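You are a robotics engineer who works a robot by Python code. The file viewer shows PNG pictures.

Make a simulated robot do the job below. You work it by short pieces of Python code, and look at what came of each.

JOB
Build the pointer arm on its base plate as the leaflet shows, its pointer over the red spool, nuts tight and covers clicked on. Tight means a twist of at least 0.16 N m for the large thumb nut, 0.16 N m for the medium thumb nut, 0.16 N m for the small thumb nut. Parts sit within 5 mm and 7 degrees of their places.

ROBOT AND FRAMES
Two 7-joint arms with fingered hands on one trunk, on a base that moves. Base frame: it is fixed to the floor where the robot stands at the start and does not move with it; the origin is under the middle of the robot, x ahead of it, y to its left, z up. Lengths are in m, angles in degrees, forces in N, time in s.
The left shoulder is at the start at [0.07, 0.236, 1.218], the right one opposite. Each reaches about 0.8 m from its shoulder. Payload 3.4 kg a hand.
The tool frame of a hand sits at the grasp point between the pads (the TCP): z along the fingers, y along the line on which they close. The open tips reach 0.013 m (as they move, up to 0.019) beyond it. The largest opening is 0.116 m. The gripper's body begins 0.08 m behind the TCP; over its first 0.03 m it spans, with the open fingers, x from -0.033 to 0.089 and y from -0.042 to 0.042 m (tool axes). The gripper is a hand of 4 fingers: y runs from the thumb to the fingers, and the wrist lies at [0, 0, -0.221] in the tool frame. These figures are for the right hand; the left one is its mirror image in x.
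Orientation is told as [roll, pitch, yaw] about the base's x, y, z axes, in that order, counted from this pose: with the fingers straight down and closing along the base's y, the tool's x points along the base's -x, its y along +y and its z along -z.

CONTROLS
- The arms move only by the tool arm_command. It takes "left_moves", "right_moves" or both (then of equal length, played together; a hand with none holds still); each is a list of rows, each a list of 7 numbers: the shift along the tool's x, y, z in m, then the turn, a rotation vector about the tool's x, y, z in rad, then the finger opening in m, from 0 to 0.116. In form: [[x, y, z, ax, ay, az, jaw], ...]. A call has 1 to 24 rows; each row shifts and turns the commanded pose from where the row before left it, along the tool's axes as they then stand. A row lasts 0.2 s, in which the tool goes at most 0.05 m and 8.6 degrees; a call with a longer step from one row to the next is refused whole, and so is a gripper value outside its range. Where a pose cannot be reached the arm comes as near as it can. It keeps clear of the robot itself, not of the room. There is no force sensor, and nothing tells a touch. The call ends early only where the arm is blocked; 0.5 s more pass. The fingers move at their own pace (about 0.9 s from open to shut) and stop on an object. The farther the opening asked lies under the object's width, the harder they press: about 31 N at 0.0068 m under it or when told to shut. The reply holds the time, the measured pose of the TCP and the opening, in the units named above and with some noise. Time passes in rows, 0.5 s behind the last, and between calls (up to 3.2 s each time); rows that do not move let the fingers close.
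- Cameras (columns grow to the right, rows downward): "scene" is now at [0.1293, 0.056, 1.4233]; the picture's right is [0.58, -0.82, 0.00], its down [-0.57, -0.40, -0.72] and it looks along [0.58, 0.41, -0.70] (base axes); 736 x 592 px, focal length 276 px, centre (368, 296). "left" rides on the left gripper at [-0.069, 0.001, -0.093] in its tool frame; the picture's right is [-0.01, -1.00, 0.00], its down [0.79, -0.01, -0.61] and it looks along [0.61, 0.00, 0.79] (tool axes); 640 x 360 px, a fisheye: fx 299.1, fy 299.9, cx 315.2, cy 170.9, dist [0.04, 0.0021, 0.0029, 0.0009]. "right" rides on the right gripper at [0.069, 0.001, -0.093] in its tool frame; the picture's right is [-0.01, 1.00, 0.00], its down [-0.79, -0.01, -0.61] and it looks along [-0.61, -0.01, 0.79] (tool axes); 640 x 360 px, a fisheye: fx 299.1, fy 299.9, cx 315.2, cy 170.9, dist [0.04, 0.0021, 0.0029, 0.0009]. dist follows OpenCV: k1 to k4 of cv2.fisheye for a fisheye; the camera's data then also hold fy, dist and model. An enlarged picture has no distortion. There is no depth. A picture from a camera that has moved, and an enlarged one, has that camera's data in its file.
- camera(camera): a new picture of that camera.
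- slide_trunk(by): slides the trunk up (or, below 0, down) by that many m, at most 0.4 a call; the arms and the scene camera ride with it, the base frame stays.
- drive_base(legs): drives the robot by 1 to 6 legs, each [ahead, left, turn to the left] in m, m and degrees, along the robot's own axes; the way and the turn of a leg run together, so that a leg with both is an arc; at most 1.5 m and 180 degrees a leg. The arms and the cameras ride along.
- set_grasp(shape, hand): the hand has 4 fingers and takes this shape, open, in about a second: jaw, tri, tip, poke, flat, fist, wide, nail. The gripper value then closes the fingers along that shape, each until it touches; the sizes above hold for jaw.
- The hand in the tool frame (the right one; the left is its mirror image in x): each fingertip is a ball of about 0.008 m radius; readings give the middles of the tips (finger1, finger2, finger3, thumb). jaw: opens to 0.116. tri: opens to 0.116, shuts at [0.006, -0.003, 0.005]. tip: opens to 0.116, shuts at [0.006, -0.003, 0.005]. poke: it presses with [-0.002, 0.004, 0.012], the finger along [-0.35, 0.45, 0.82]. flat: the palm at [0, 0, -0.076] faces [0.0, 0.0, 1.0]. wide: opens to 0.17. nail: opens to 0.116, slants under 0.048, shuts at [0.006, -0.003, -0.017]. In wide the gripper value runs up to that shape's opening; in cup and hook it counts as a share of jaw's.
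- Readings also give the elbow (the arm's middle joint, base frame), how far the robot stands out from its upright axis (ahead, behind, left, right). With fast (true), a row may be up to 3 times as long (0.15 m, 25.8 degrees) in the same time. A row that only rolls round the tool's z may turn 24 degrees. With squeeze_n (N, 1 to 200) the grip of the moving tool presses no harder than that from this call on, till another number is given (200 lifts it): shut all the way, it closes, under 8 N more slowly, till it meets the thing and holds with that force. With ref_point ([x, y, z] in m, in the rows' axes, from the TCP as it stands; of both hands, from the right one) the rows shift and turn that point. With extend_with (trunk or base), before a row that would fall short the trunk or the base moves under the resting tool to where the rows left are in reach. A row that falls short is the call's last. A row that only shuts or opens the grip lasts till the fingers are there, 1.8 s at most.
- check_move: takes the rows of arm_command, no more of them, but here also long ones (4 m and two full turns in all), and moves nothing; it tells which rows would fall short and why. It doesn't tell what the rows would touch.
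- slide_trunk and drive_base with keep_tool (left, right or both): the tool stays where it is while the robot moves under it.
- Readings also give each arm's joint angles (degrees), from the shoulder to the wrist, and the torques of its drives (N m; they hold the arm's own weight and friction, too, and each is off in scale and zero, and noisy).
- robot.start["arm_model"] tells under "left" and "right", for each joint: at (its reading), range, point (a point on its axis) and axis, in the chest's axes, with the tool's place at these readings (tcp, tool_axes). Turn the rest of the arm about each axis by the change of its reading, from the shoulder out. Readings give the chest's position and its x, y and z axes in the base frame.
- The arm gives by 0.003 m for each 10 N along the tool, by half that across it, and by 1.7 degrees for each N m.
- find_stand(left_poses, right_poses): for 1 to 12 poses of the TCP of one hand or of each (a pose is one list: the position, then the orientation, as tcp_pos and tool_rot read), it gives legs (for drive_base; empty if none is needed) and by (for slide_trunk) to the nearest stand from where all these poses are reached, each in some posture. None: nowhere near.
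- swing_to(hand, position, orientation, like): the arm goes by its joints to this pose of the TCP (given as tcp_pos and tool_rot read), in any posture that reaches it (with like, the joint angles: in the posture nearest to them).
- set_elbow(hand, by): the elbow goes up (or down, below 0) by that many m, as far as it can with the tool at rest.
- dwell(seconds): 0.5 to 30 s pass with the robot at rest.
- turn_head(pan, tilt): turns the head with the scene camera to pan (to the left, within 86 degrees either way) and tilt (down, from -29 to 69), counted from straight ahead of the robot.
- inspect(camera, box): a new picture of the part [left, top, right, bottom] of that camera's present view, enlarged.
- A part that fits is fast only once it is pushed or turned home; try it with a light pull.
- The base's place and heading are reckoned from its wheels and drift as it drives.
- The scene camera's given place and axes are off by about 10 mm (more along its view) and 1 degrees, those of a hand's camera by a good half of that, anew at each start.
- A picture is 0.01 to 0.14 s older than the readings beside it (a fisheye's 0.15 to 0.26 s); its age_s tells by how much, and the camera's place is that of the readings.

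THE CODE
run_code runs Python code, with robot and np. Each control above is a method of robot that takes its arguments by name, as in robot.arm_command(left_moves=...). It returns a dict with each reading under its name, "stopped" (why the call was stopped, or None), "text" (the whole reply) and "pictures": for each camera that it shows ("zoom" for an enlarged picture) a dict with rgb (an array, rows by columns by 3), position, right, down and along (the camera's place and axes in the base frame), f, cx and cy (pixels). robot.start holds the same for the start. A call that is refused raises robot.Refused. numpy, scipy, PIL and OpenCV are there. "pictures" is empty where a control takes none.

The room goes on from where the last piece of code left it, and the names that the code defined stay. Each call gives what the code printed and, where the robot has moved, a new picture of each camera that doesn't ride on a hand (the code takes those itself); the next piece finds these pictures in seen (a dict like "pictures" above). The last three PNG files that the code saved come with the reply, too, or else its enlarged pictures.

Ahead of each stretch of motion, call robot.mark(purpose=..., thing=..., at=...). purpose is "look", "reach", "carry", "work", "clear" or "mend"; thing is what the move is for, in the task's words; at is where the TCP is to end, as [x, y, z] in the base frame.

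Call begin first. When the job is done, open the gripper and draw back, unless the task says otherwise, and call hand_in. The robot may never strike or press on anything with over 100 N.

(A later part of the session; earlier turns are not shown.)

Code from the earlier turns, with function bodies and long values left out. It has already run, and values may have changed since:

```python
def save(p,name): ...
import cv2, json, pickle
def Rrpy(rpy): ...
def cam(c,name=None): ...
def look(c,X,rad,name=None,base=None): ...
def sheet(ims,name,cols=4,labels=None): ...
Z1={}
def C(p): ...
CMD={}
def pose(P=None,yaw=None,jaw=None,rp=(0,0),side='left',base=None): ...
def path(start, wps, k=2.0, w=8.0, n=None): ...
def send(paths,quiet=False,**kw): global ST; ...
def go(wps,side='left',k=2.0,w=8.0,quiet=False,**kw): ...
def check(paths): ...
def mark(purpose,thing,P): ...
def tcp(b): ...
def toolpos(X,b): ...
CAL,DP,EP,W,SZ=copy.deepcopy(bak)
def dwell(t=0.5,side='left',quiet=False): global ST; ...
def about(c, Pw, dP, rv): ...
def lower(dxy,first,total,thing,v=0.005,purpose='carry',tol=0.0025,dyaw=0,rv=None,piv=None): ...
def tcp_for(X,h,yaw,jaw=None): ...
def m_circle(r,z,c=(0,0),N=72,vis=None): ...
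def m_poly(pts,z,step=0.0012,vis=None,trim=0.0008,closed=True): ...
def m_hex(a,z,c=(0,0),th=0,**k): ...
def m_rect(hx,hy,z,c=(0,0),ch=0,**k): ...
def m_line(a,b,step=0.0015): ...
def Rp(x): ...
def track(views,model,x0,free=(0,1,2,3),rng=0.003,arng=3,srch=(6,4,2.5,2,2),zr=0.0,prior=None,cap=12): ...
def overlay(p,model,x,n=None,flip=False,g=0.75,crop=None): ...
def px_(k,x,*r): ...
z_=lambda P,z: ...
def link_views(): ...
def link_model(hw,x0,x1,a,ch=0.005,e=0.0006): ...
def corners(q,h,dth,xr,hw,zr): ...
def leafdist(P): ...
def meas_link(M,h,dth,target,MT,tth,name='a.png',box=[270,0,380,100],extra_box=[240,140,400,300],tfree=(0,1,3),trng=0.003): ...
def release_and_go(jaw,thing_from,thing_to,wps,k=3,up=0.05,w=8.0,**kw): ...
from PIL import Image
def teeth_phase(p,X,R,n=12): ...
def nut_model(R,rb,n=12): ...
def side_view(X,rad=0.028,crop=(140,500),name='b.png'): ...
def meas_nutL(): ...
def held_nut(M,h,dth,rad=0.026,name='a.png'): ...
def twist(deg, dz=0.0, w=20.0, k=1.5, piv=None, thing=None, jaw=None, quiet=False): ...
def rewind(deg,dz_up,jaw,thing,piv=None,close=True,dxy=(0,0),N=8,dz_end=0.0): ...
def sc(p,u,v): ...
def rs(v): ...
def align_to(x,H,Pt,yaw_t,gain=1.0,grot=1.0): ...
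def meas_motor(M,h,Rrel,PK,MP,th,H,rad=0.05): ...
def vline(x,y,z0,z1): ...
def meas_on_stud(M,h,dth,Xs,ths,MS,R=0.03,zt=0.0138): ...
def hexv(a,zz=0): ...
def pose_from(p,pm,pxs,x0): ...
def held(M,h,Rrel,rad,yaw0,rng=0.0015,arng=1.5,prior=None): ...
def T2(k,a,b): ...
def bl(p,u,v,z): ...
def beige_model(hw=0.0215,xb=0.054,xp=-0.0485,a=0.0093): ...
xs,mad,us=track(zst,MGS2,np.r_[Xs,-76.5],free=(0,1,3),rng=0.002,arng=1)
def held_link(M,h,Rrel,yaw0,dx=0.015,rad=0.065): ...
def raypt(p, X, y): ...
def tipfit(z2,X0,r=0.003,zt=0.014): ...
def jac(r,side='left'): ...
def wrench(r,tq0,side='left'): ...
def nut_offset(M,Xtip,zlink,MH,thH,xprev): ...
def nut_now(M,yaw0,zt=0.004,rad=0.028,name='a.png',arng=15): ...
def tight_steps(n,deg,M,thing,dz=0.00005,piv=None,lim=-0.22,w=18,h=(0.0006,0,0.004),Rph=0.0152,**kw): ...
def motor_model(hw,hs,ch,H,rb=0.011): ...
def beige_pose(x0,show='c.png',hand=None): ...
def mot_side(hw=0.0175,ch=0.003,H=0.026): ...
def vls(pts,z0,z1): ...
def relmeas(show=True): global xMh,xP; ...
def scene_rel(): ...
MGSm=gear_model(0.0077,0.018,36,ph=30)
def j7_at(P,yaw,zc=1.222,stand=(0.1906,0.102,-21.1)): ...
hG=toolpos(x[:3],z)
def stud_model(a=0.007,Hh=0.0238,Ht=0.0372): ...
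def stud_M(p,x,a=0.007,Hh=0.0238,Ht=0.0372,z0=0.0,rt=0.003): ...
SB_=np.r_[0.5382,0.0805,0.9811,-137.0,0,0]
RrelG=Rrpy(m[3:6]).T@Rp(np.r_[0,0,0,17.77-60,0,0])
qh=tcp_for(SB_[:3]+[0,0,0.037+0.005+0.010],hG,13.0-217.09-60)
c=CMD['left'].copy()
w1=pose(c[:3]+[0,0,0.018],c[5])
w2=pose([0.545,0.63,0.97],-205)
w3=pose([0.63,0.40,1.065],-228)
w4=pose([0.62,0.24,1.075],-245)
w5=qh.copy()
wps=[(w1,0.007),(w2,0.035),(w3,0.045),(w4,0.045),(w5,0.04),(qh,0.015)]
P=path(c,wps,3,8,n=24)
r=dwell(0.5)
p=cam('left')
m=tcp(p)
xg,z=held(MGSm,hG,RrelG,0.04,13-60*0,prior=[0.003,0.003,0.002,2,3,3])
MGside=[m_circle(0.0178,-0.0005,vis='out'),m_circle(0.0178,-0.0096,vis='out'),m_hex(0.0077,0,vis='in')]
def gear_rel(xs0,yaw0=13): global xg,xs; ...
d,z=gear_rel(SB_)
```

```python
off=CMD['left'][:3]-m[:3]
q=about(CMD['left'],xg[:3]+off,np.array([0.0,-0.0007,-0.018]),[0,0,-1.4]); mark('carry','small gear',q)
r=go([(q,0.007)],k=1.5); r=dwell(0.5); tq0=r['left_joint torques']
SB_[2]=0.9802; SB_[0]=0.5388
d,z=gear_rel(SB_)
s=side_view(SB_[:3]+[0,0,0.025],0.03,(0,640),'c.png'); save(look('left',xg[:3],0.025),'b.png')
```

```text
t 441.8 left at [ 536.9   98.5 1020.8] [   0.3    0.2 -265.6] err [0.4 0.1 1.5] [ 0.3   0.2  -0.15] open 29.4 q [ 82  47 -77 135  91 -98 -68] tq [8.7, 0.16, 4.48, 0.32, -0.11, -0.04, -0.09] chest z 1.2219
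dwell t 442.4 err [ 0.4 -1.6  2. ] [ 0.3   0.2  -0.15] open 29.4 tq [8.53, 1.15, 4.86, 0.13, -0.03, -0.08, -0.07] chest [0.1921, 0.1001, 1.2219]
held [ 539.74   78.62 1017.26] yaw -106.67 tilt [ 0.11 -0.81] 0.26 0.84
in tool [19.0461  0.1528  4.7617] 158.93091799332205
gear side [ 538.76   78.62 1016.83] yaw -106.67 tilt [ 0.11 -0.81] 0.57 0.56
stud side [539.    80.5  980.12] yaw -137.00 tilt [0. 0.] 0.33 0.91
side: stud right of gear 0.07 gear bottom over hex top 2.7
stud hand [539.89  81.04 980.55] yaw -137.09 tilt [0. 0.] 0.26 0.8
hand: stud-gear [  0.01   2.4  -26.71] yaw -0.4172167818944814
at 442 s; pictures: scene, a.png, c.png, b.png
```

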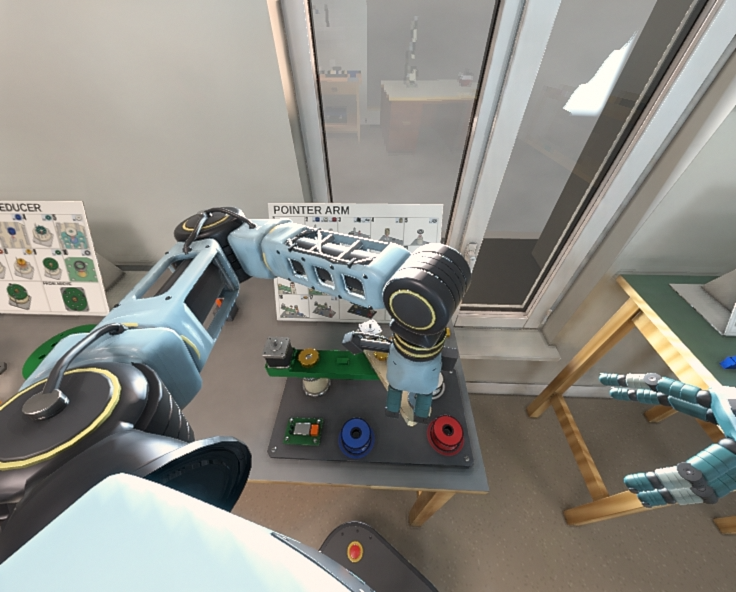

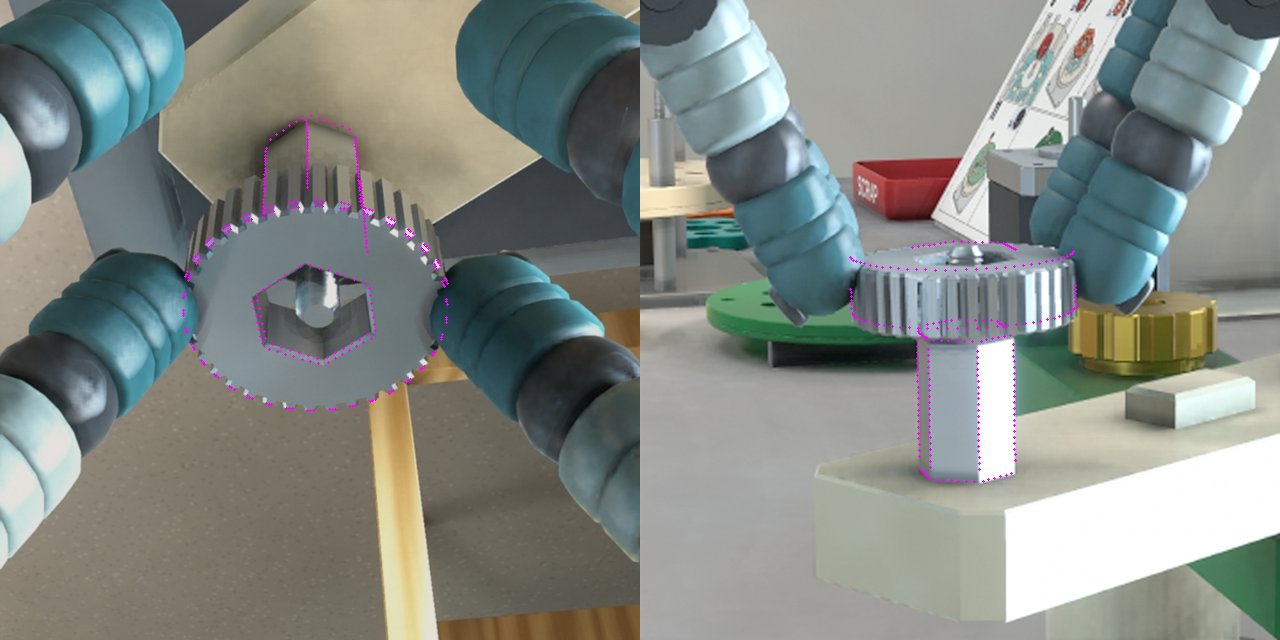

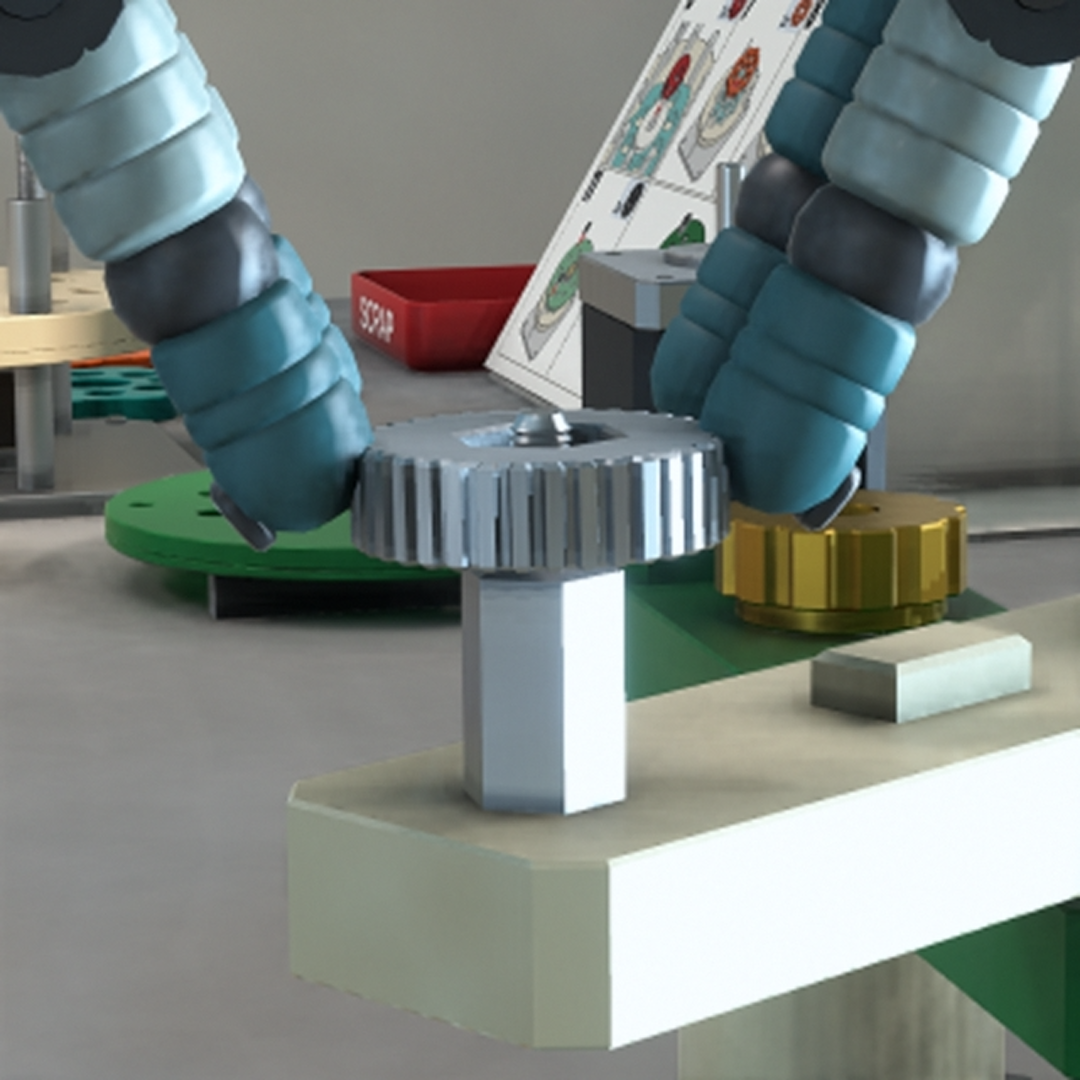

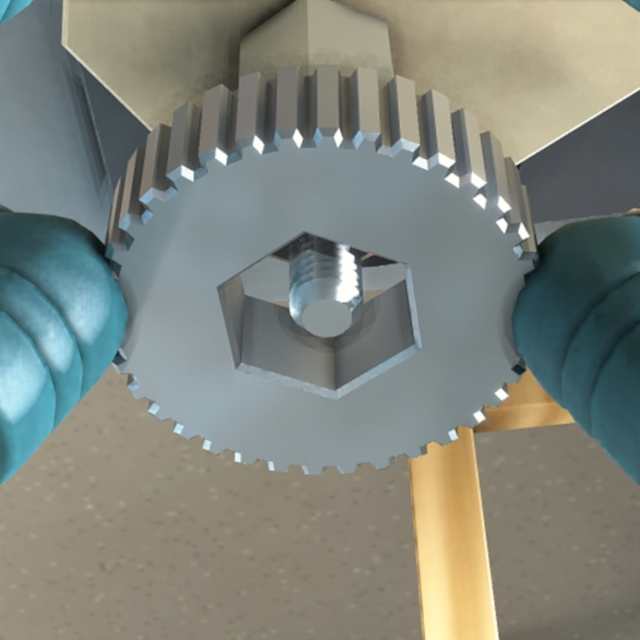

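```python
MTip=[m_circle(0.00205,0,N=24)]
def tip_rel(dzt,x_guess=(0,0.0015)):
    global xg
    xg,z=held(MGSm,hG,RrelG,0.025,13,prior=[0.003,0.003,0.002,2,3,3])
    t,mad,us=track(z,MTip,np.r_[xg[:3]+[*x_guess,dzt],0],free=(0,1),rng=0.001,arng=0); px_('tip',t,mad,us); print('tip-gear',np.round((t-xg)[:3]*1000,2))
    Image.fromarray(overlay(dict(z,rgb=overlay(z,MGSm,xg,g=1)),MTip,t,g=1)).save('b.png'); return (t-xg)[:3]
s=look('right',SB_[:3]+[0,0,0.03],0.022)
a,mad,us=track(s,MGside,np.r_[xg[0]-0.001,xg[1],1.0151,xg[3:]],free=(0,2),rng=0,arng=0,srch=(5,4,2.5,2)); px_('gear side',a,mad,us)
Mt=[m_circle(0.00205,0,N=24,vis='in')]
t,mad,us=track(s,Mt,np.r_[0.539,0.080,1.0171,0,0,0],free=(2,),rng=0,arng=0,srch=(6,4,2.5,2)); px_('tip side',t,mad,us)
Image.fromarray(overlay(dict(s,rgb=overlay(s,MGside,a,g=1)),Mt,t,g=1,flip=True)).save('a.png')
d=tip_rel(t[2]-a[2])
```

```text
gear side [ 538.85   78.62 1015.38] yaw -106.67 tilt [ 0.11 -0.81] 0.41 0.78
tip side [ 539.     80.   1016.97] yaw 0.00 tilt [0. 0.] 0.86 0.92
held [ 539.75   78.56 1017.22] yaw -106.53 tilt [ 0.04 -0.68] 0.26 0.86
in tool [19.1082  0.1439  4.8019] 159.0671044928282
tip [ 540.11   80.02 1018.81] yaw 0.00 tilt [0. 0.] 0.65 1.0
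tip-gear [0.36 1.46 1.59]
at 442 s; pictures: a.png, b.png
```

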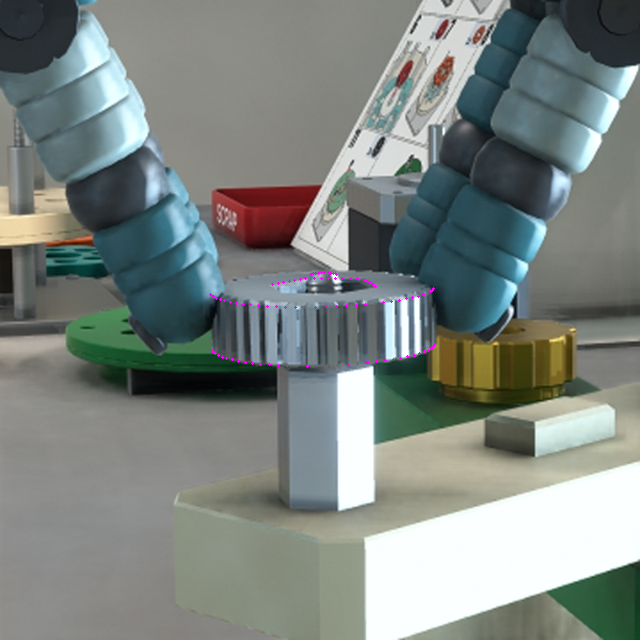

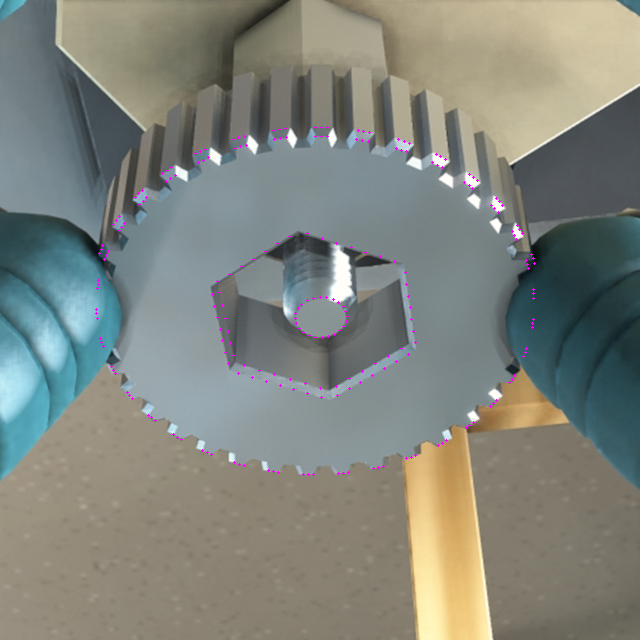

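```python
q=about(CMD['left'],CMD['left'][:3],np.array([0.0003,0.0013,0.0]),[0,0,-0.2]); mark('carry','small gear',q)
r=go([(q,0.002)],k=1.0); r=dwell(0.5); tq0=r['left_joint torques']
def side_dz(zg):
    s=look('right',SB_[:3]+[0,0,0.03],0.022)
    a,mad,us=track(s,MGside,np.r_[0.539,0.080,zg,xg[3:]],free=(0,2),rng=0,arng=0,srch=(6,4,2.5,2)); px_('gear side',a,mad,us)
    t,mad,us=track(s,Mt,np.r_[0.539,0.080,1.0171,0,0,0],free=(2,),rng=0,arng=0,srch=(6,4,2.5,2)); px_('tip side',t,mad,us)
    Image.fromarray(cv2.resize(overlay(dict(s,rgb=overlay(s,MGside,a,g=1)),Mt,t,g=1,flip=True)[160:540,130:510],(950,950),interpolation=cv2.INTER_CUBIC)).save('a.png'); return t[2]-a[2]
dzt=side_dz(1.0152); d=tip_rel(dzt,(0,0))
```

```text
t 443.2 left at [ 536.5   98.3 1022.1] [   0.2    0.2 -265.6] err [-0.3 -1.4  2.8] [0.2  0.2  0.05] open 30.3 q [ 82  48 -77 135  91 -98 -68] tq [8.72, 1.06, 4.75, 0.47, -0.09, 0.04, -0.05] chest z 1.2219
dwell t 443.7 err [-0.5 -1.4  2.3] [0.2  0.2  0.05] open 30.1 tq [9.0, 0.7, 4.75, 0.07, -0.03, -0.08, -0.04] chest [0.1921, 0.1001, 1.2219]
gear side [ 539.01   80.   1015.34] yaw -106.53 tilt [ 0.04 -0.68] 0.65 0.57
tip side [ 539.     80.   1016.94] yaw 0.00 tilt [0. 0.] 0.8 0.92
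held [ 536.73   80.17 1016.74] yaw -106.68 tilt [-0.19  0.95] 0.24 0.85
in tool [19.1224 -0.329   4.3474] 158.96416142565062
tip [ 537.15   80.74 1018.33] yaw 0.00 tilt [0. 0.] 0.75 1.0
tip-gear [0.42 0.57 1.6 ]
at 444 s; pictures: scene, a.png, b.png
```

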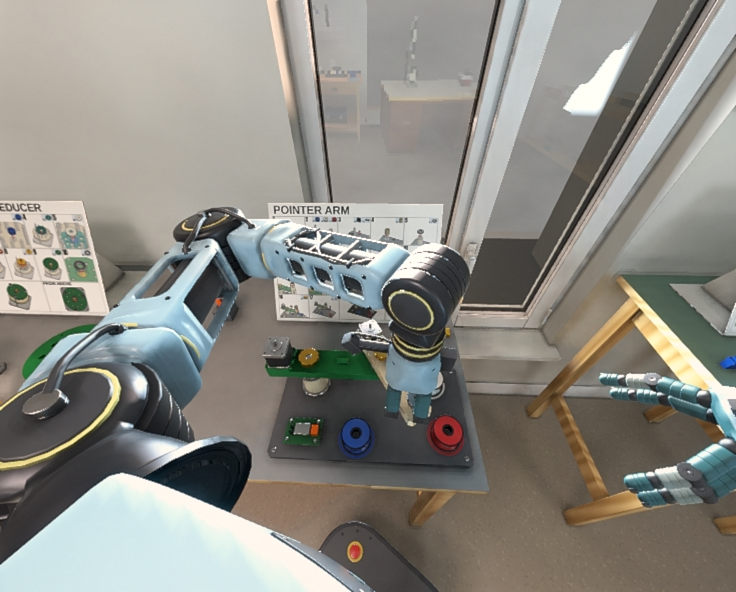

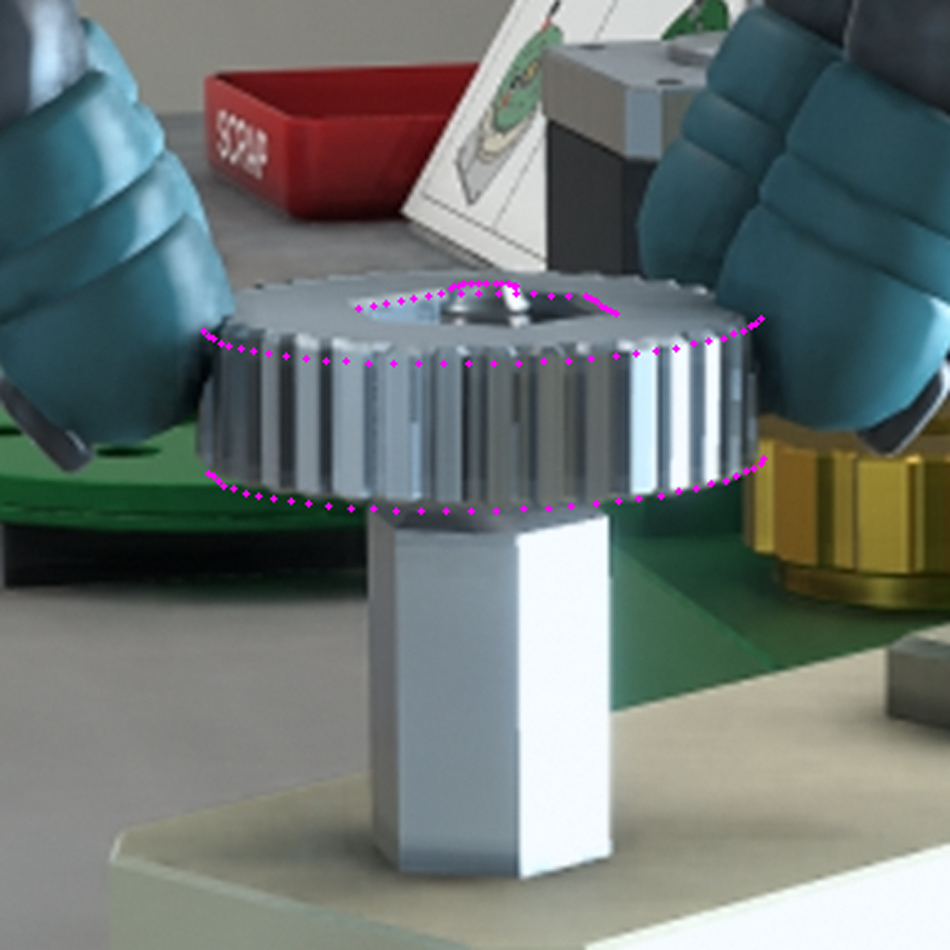

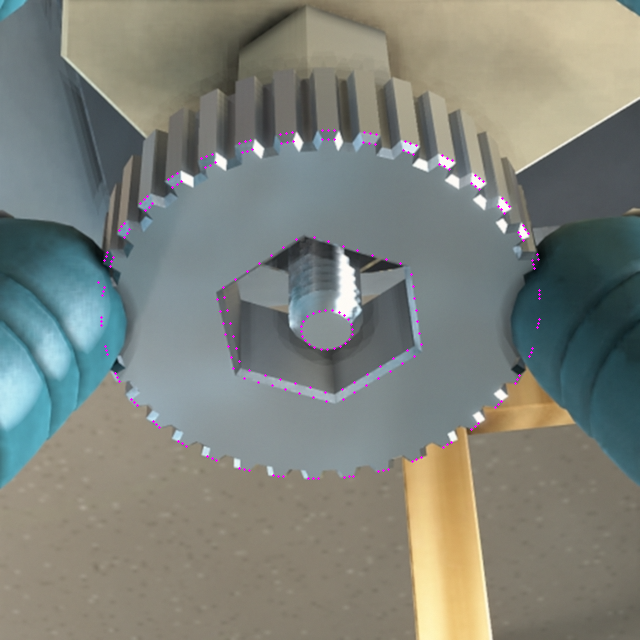

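```python
ok=lower(np.array([0.0005,0.0004]),0.006,0.006,'small gear',v=0.003)
r=dwell(0.5); print(wrench(r,tq0),r['left_fingertips'])
xg,z=held(MGSm,hG,RrelG,0.03,13,prior=[0.003,0.003,0.002,2,5,5]); Image.fromarray(overlay(z,MGSm,xg)).save('b.png')
s=side_view(SB_[:3]+[0,0,0.022],0.03,(100,540),'c.png')
```

```text
t 445.1 left at [ 537.8   99.8 1014.2] [   0.3    0.2 -265.6] err [ 0.5 -0.3  0.9] [0.3  0.2  0.05] open 29.9 q [ 81  48 -78 135  89 -98 -69] tq [8.68, 0.3, 4.62, 0.22, -0.12, -0.1, -0.06] chest z 1.2219
dwell t 445.6 err [ 0.4 -0.3  0.9] [0.3  0.2  0.05] open 29.9 tq [9.51, 0.42, 4.88, 0.25, -0.04, -0.16, -0.09] chest [0.192, 0.1001, 1.2219]
[ 0.02 -0.29 -1.06 -0.01  0.03  0.05] [[-0.0191, 0.0239, 0.0041], [0.0191, 0.0242, 0.0049], [0.0189, -0.0223, 0.0045], [-0.0179, -0.0232, 0.0054]]
held [ 538.49   80.86 1010.56] yaw -106.52 tilt [-1.65  0.12] 0.26 0.8
in tool [19.153   0.2791  4.6697] 159.04317745322652
at 446 s; pictures: scene, b.png, c.png
```

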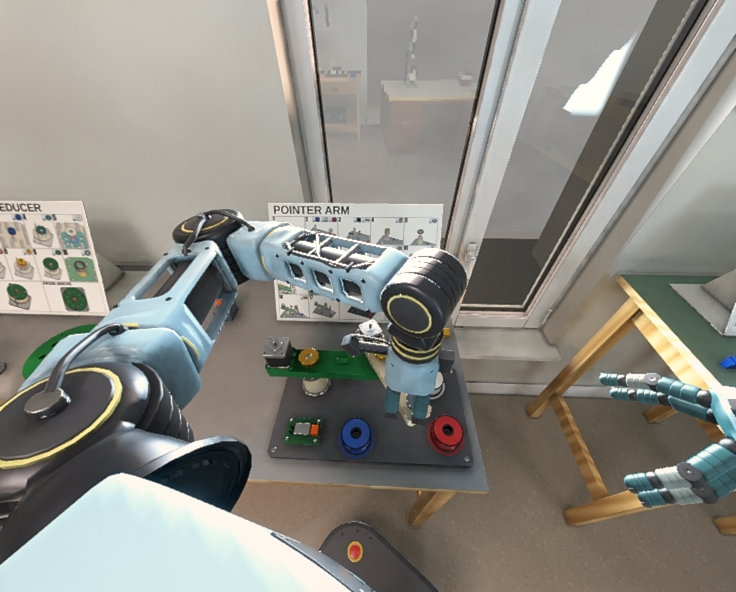

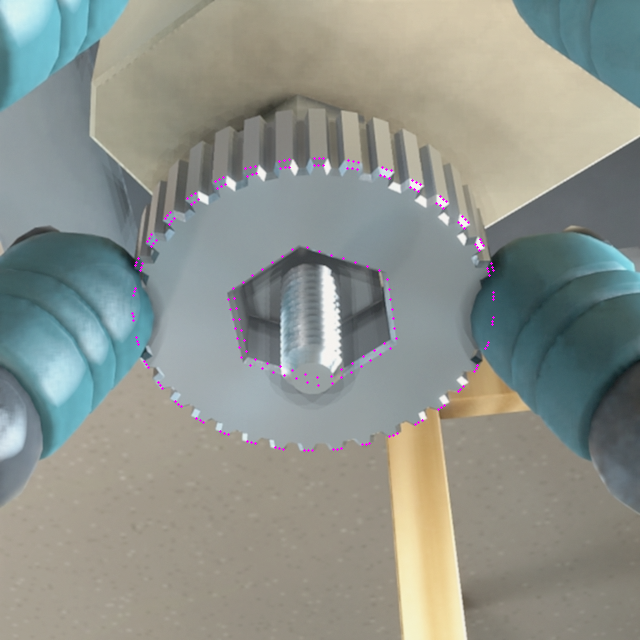

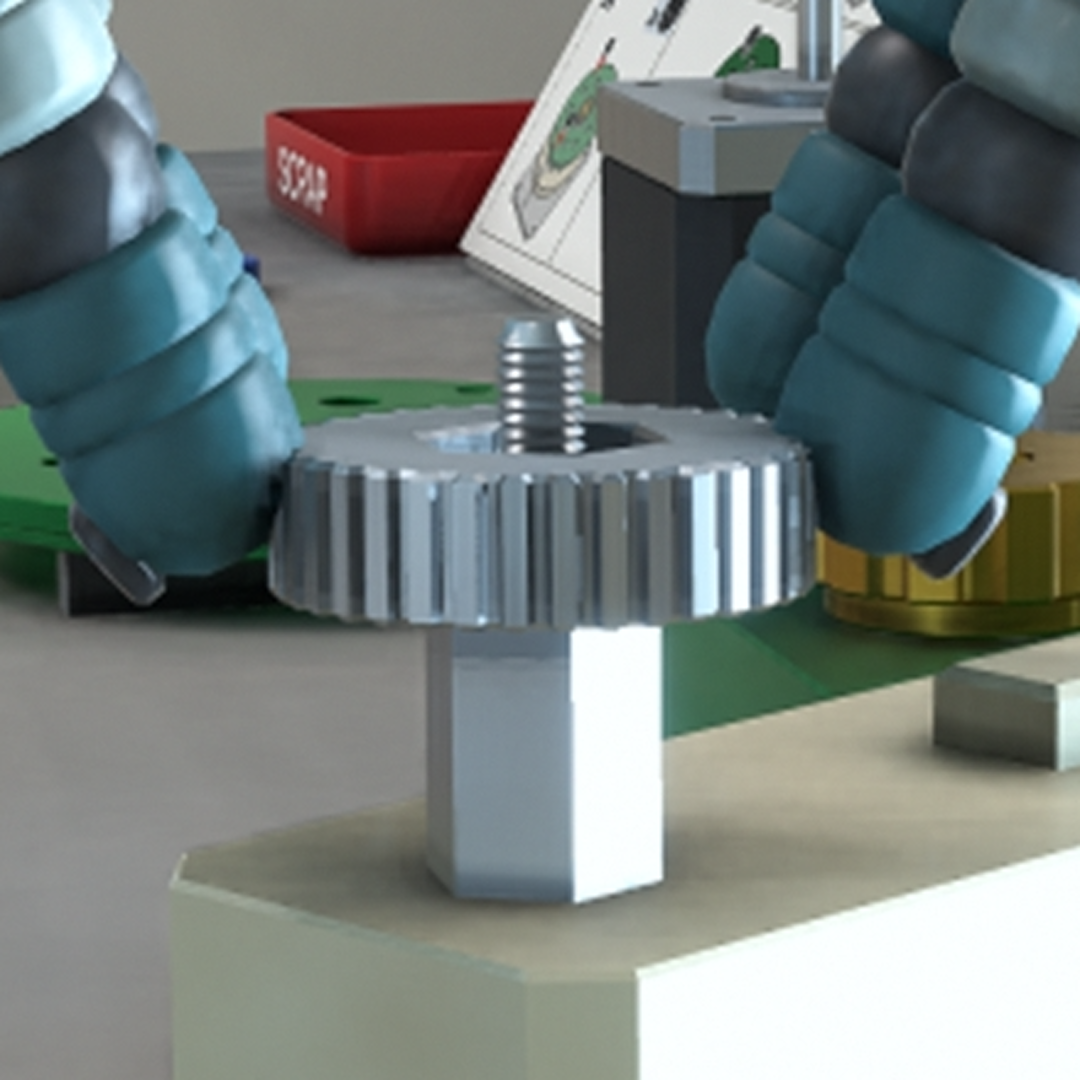

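```python
ok=lower(np.array([0.0003,0.0003]),0.010,0.0195,'small gear',v=0.005)
r=dwell(0.5); print(wrench(r,tq0),r['left_fingertips'])
s=side_view(SB_[:3]+[0,0,0.015],0.03,(100,540),'c.png')
# blue link model
Lb=0.070
def blue_model(hw=0.015,e=0.014,ch=0.006,sq=0.0064):
    out=[(-e,-hw+ch),(-e+ch,-hw),(Lb+e-ch,-hw),(Lb+e,-hw+ch),(Lb+e,hw-ch),(Lb+e-ch,hw),(-e+ch,hw),(-e,hw-ch)]
    return [m_poly(out,-0.0003,step=0.0015),m_hex(0.0077,0,th=30),m_rect(sq,sq,0,c=(Lb,0))]
MBl=blue_model(); x0=np.r_[0.5665,0.732,0.8635,-38,0,0]; ims=[]
for k in ('S20','right','scene'):
    x,mad,us=track(Z1[('blue',k)],MBl,x0,free=(0,1,3),rng=0.003,arng=2); px_(k,x,mad,us); ims.append(overlay(Z1[('blue',k)],MBl,x,n=600,crop=1.2,g=0.6))
xBl,mad,us=track([Z1[('blue',k)] for k in ('S20','right','scene')],MBl,x,free=(0,1,2,3),rng=0,arng=0,srch=(8,6,4,3)); px_('all',xBl,mad,us)
sheet(ims,'a.png',cols=3)
```

```text
t 446.8 left at [ 537.1   99.8 1005.4] [   0.3    0.2 -265.6] err [-0.5 -0.6  2.1] [0.3  0.2  0.05] open 30.2 q [ 80  48 -79 135  88 -97 -69] tq [8.41, 1.39, 4.85, 0.54, -0.2, -0.21, -0.08] chest z 1.2219
t 447.9 left at [535.9 100.  996.6] [   0.3    0.2 -265.6] err [-1.7 -0.4  2.8] [0.3  0.2  0.05] open 30.2 q [ 79  48 -80 135  86 -96 -69] tq [8.43, 1.57, 4.54, 0.55, -0.14, -0.16, -0.04] chest z 1.2219
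dz at end 1.9
dwell t 448.4 err [-1.7 -0.4  2.7] [0.3  0.2  0.05] open 30.2 tq [8.69, 1.03, 4.56, 0.37, -0.1, -0.25, -0.07] chest [0.1919, 0.1, 1.2219]
[-0.15 -0.76  0.58  0.02  0.06  0.03] [[-0.0191, 0.0239, 0.0041], [0.0188, 0.0233, 0.0039], [0.0195, -0.0232, 0.0054], [-0.0179, -0.0232, 0.0054]]
S20 [564.82 732.11 863.5 ] yaw -38.33 tilt [0. 0.] 0.46 0.94
right [565.72 730.51 863.5 ] yaw -38.39 tilt [0. 0.] 0.33 0.95
scene [565.45 731.16 863.5 ] yaw -38.36 tilt [0. 0.] 0.36 0.92
all [566.19 733.21 861.66] yaw -38.30 tilt [0. 0.] 0.67 0.96
at 448 s; pictures: scene, c.png, a.png
```

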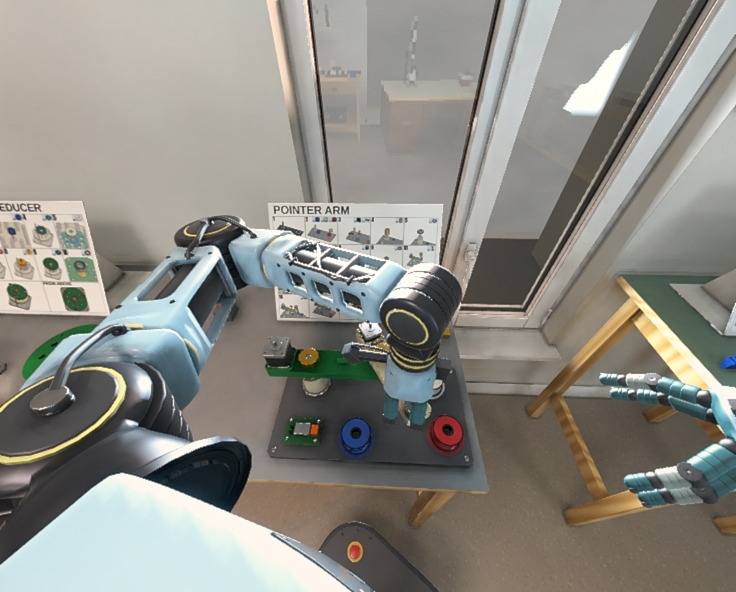

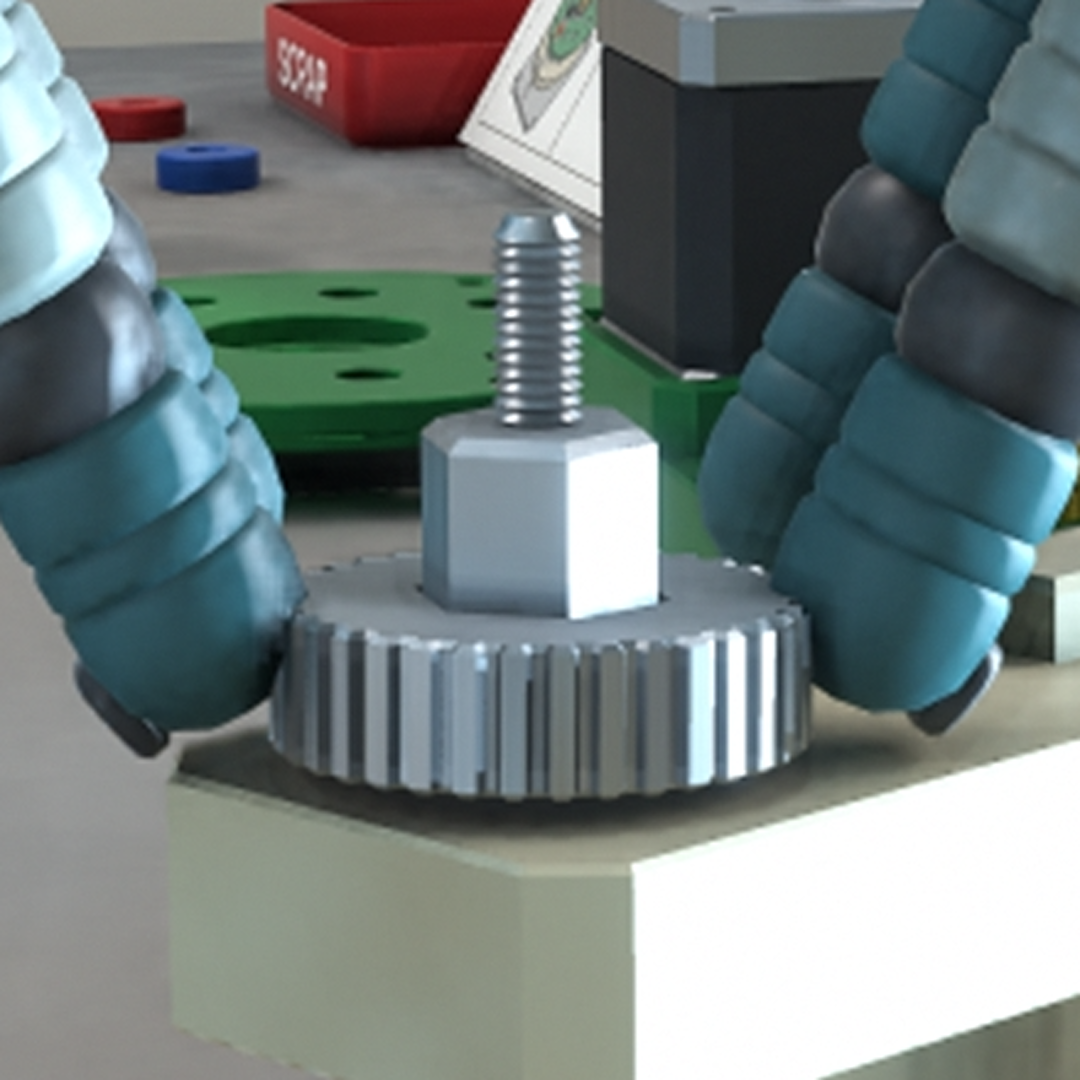

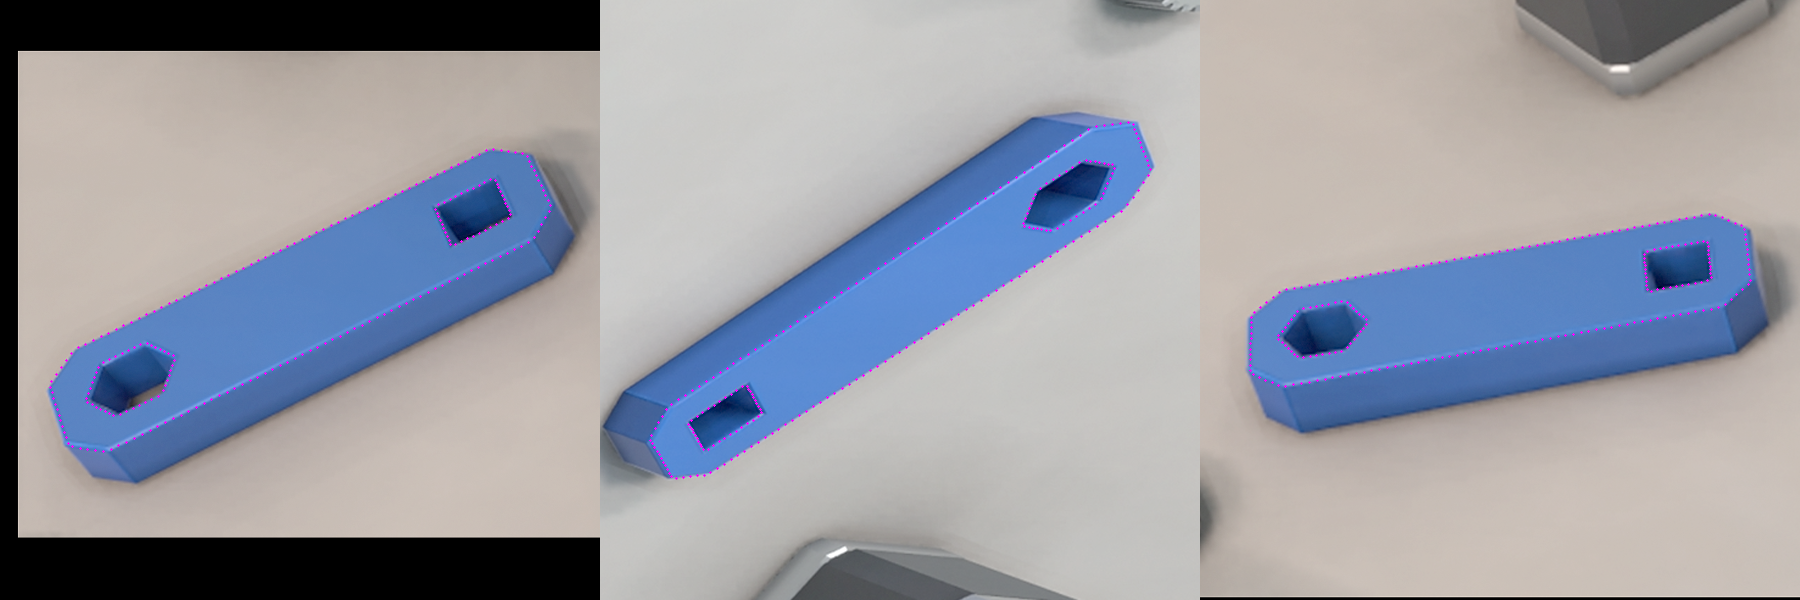

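```python
q=CMD['left'].copy(); q[2]-=0.0022; q[0]+=0.0004; mark('carry','small gear',q); r=go([(q,0.003)],k=1.0); print(wrench(r,tq0))
s=side_view(SB_[:3]+[0,0,0.015],0.03,(100,540),'c.png')
xBl=np.r_[0.5655,0.7313,0.8633,-38.36,0,0]; hB=np.array([-0.0275,0.0001,0.0006])
qg=tcp_for(xBl[:3],hB,-218.36,0.042); qh=qg.copy(); qh[2]+=0.026
c=CMD['left'].copy()
w1=pose(c[:3]+[0,0,0.05],c[5],0.042); w2=pose([0.612,0.24,1.07],-250,0.042); w3=pose([0.622,0.40,1.06],-236,0.042); w4=pose([0.592,0.66,0.96],-220,0.042)
wps=[(w1,0.022),(w2,0.045),(w3,0.047),(w4,0.047),(qh,0.03)]
op=c.copy(); op[6]=0.038; P=path(op,wps,3,8.4); check({'left':np.vstack([P,qg])}); print(np.round(P[:,:3]*1000)[:8],len(P))
```

```text
t 449.4 left at [537.1  98.8 994.9] [   0.2    0.1 -265.7] err [-0.9 -1.6  3.3] [ 0.2   0.1  -0.05] open 29.5 q [ 78  48 -80 135  85 -96 -69] tq [8.8, 0.33, 4.31, 0.6, -0.04, -0.16, -0.01] chest z 1.2219
[ 0.56 -0.36  0.94  0.    0.1  -0.02]
check 23 rows: every row is in reach
left fingertips at the last pose, as now bent (base frame): [[0.562, 0.704, 0.858], [0.591, 0.68, 0.858], [0.621, 0.716, 0.858], [0.592, 0.739, 0.857]]
[[ 538.  100.  995.]
 [ 538.  100. 1006.]
 [ 539.  103. 1022.]
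 [ 547.  117. 1038.]
 [ 561.  144. 1050.]
 [ 580.  180. 1058.]
 [ 598.  218. 1064.]
 [ 610.  259. 1067.]] 22
at 449 s; pictures: scene, c.png
```

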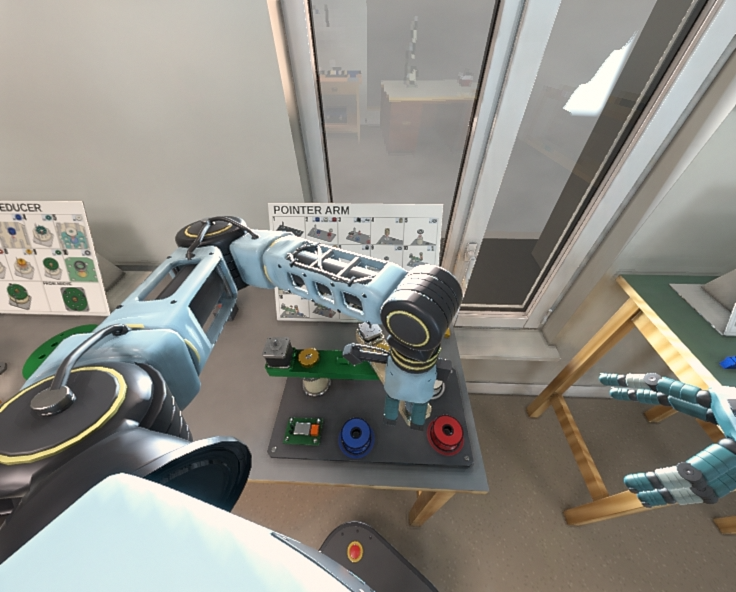

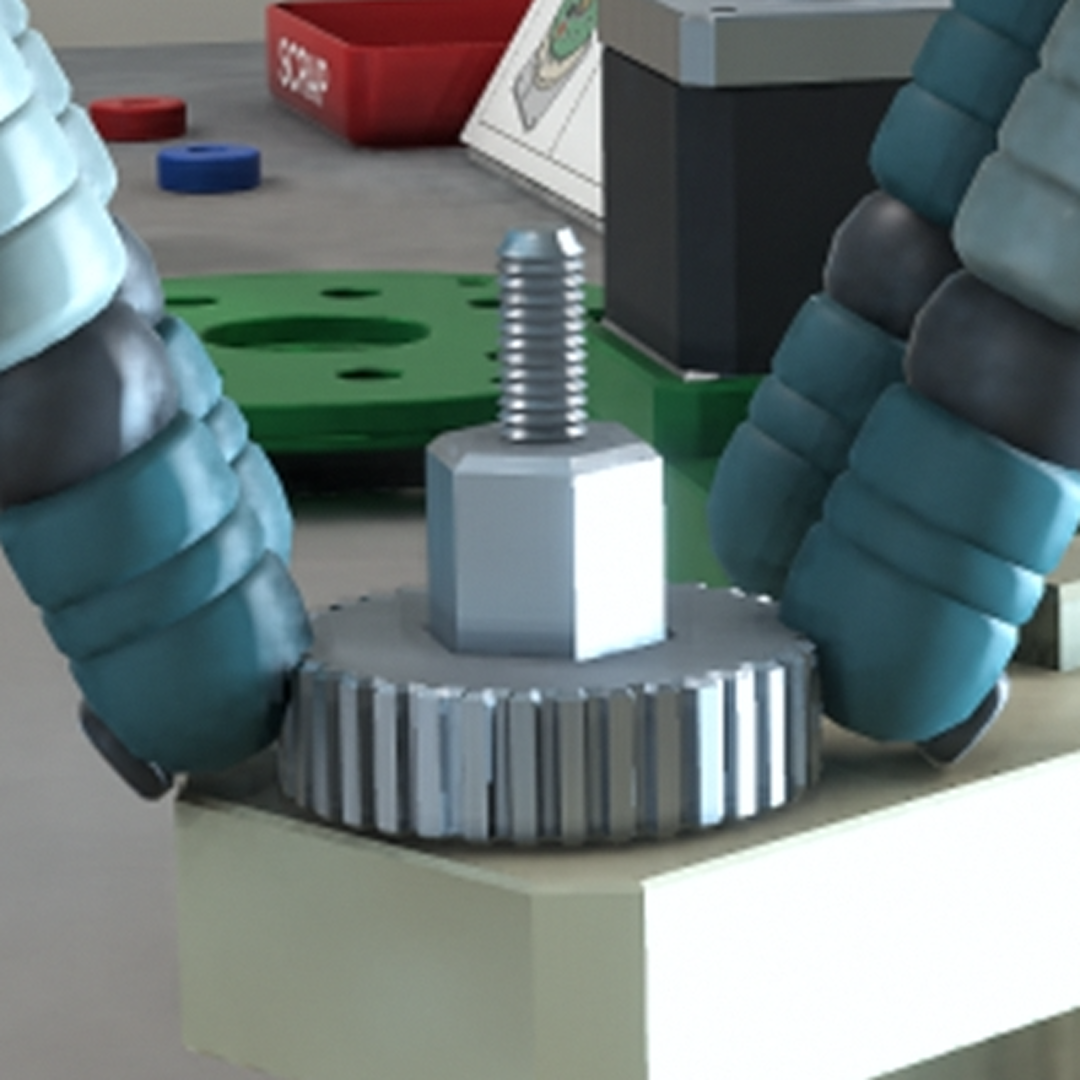

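```python
r=release_and_go(0.038,'small gear','blue link',wps,k=3,w=8.4)
r=dwell(0.5); tq0=r['left_joint torques']
p=cam('left','a.png'); m=tcp(p); print('off',np.round((CMD['left']-m)[:3]*1000,1))
z=look('left',xBl[:3]+Rp(xBl)@[0.03,0,0],0.055)
x,mad,us=track(z,MBl,xBl,free=(0,1,2,3),rng=0.004,arng=1,zr=0.002,prior=[0.004,0.004,0.003,2,1,1]); px_('blue',x,mad,us); print('in tool',toolpos(x[:3],z)*1000,x[3]-m[5]); xb=x
Image.fromarray(overlay(z,MBl,x,g=0.6)).save('b.png'); print(r['left_fingertips'])
s=side_view(SB_[:3]+[0,0,0.015],0.03,(100,540),'c.png')
```

```text
t 456.1 left at [589.4 712.9 888.8] [   0.3    0.4 -218.7] err [ 2.3 -1.4 -1.1] [ 0.3   0.4  -0.38] open 41.8 q [  84  116 -109   74  101  -68 -154] tq [-0.81, 2.52, 5.09, -0.74, -0.08, -0.04, -0.03] chest z 1.2187
dwell t 456.6 err [ 2.2 -1.4 -1.2] [ 0.5   0.3  -0.28] open 41.8 tq [-0.35, 1.66, 5.01, -1.36, -0.05, -0.08, -0.06] chest [0.192, 0.1014, 1.2187]
off [0.1 2.3 1.7]
blue [565.54 729.41 863.14] yaw -38.35 tilt [0. 0.] 0.41 0.93
in tool [-27.7236  -0.311   24.9597] 180.41296558696288
[[-0.0191, 0.0284, 0.0045], [0.0184, 0.0295, 0.0044], [0.0192, -0.0291, 0.0055], [-0.0199, -0.0292, 0.0048]]
at 457 s; pictures: scene, a.png, b.png, c.png
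```

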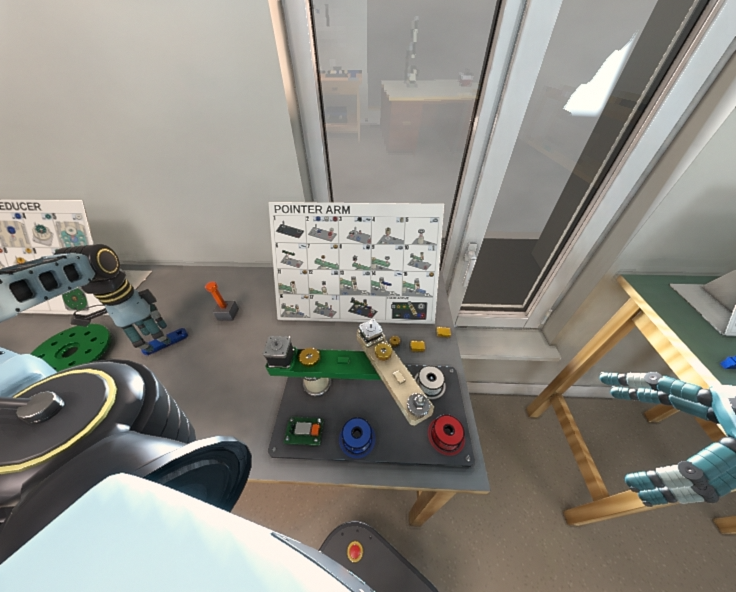

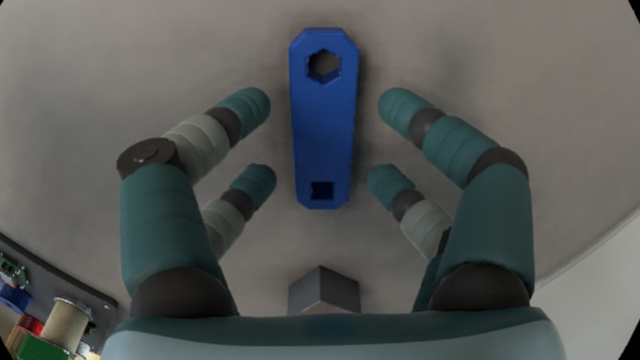

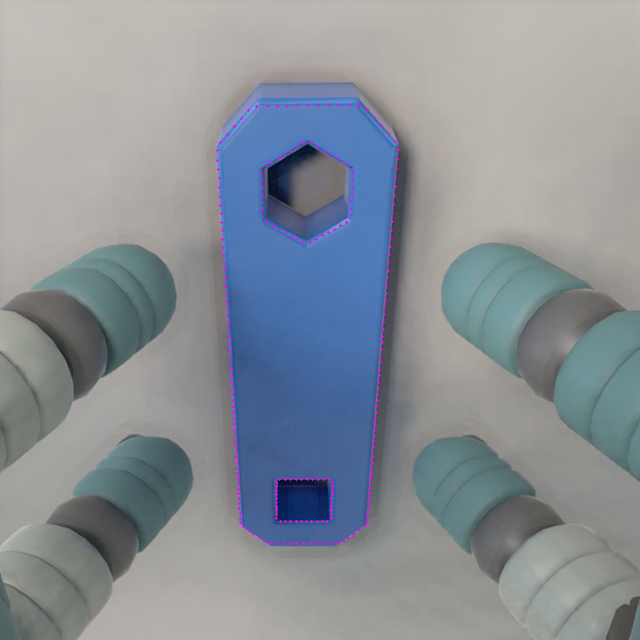

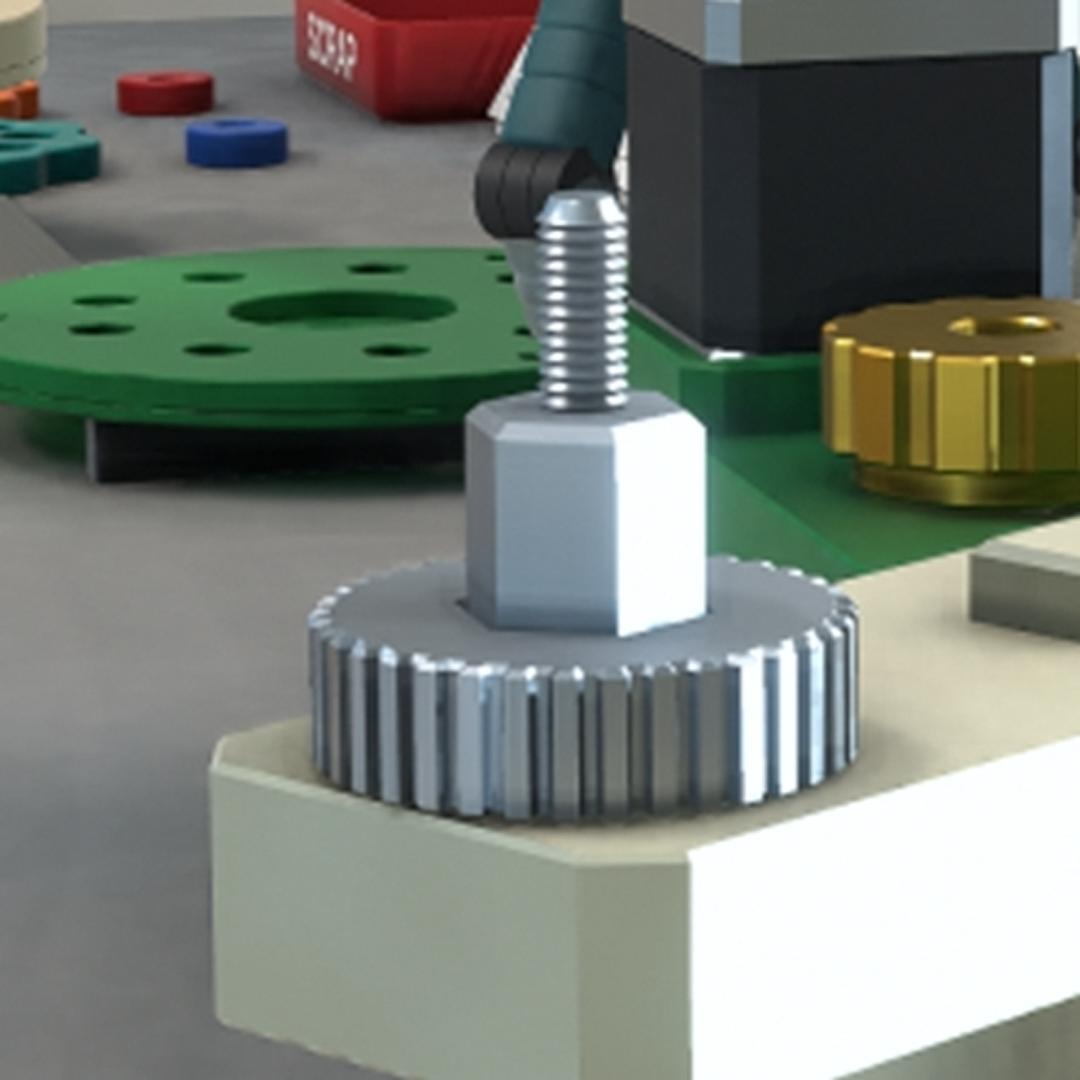

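```python
h=toolpos(xb[:3],z); d=Rrpy(m[3:6])@(h-np.array([-0.0275,0.0001,0.0006])); q=CMD['left'].copy(); q[:3]+=d; q[5]+=0.3; q1=q.copy(); q1[2]+=0.009
mark('reach','blue link',q)
P=path(CMD['left'],[(q1,0.010),(q,0.006)],k=1.5); cl=q.copy(); cl[6]=0.022
r=send({'left':np.vstack([P,q,cl])},squeeze_n=20); print(wrench(r,tq0),r['left_fingertips'])
m=tcp(cam('left')); RrelB=Rrpy(m[3:6]).T@Rp(xb)
x,z=held_link(MBl,np.array([-0.0275,0,0.001]),RrelB,-38.3,dx=0.03,rad=0.06); hB=toolpos(x[:3],z); RrelB=Rrpy(m[3:6]).T@Rp(x); Image.fromarray(overlay(z,MBl,x,g=0.6)).save('b.png'); dyB=x[3]-m[5]
zl=look('scene',[0.86,0.06,0.93],0.12,'a.png')
```

```text
t 459.0 left at [589.7 714.3 864.7] [   0.3    0.3 -218.1] err [ 2.5 -0.2 -0.8] [ 0.3   0.3  -0.08] open 27.0 q [  85  114 -114   71  103  -64 -154] tq [-0.47, 1.95, 4.74, -1.07, -0.02, -0.05, -0.08] chest z 1.2187
[-0.06  0.16  1.28 -0.    0.02  0.02] [[-0.019, 0.0212, 0.0037], [0.0193, 0.0195, 0.0042], [0.0193, -0.0205, 0.0034], [-0.0182, -0.0194, 0.0041]]
held [565.59 731.37 864.61] yaw -37.75 tilt [ 0.85 -0.24] 0.42 0.74
in tool [-28.5656   0.971   -0.0923] 180.44230113726067
at 459 s; pictures: scene, b.png, a.png
```

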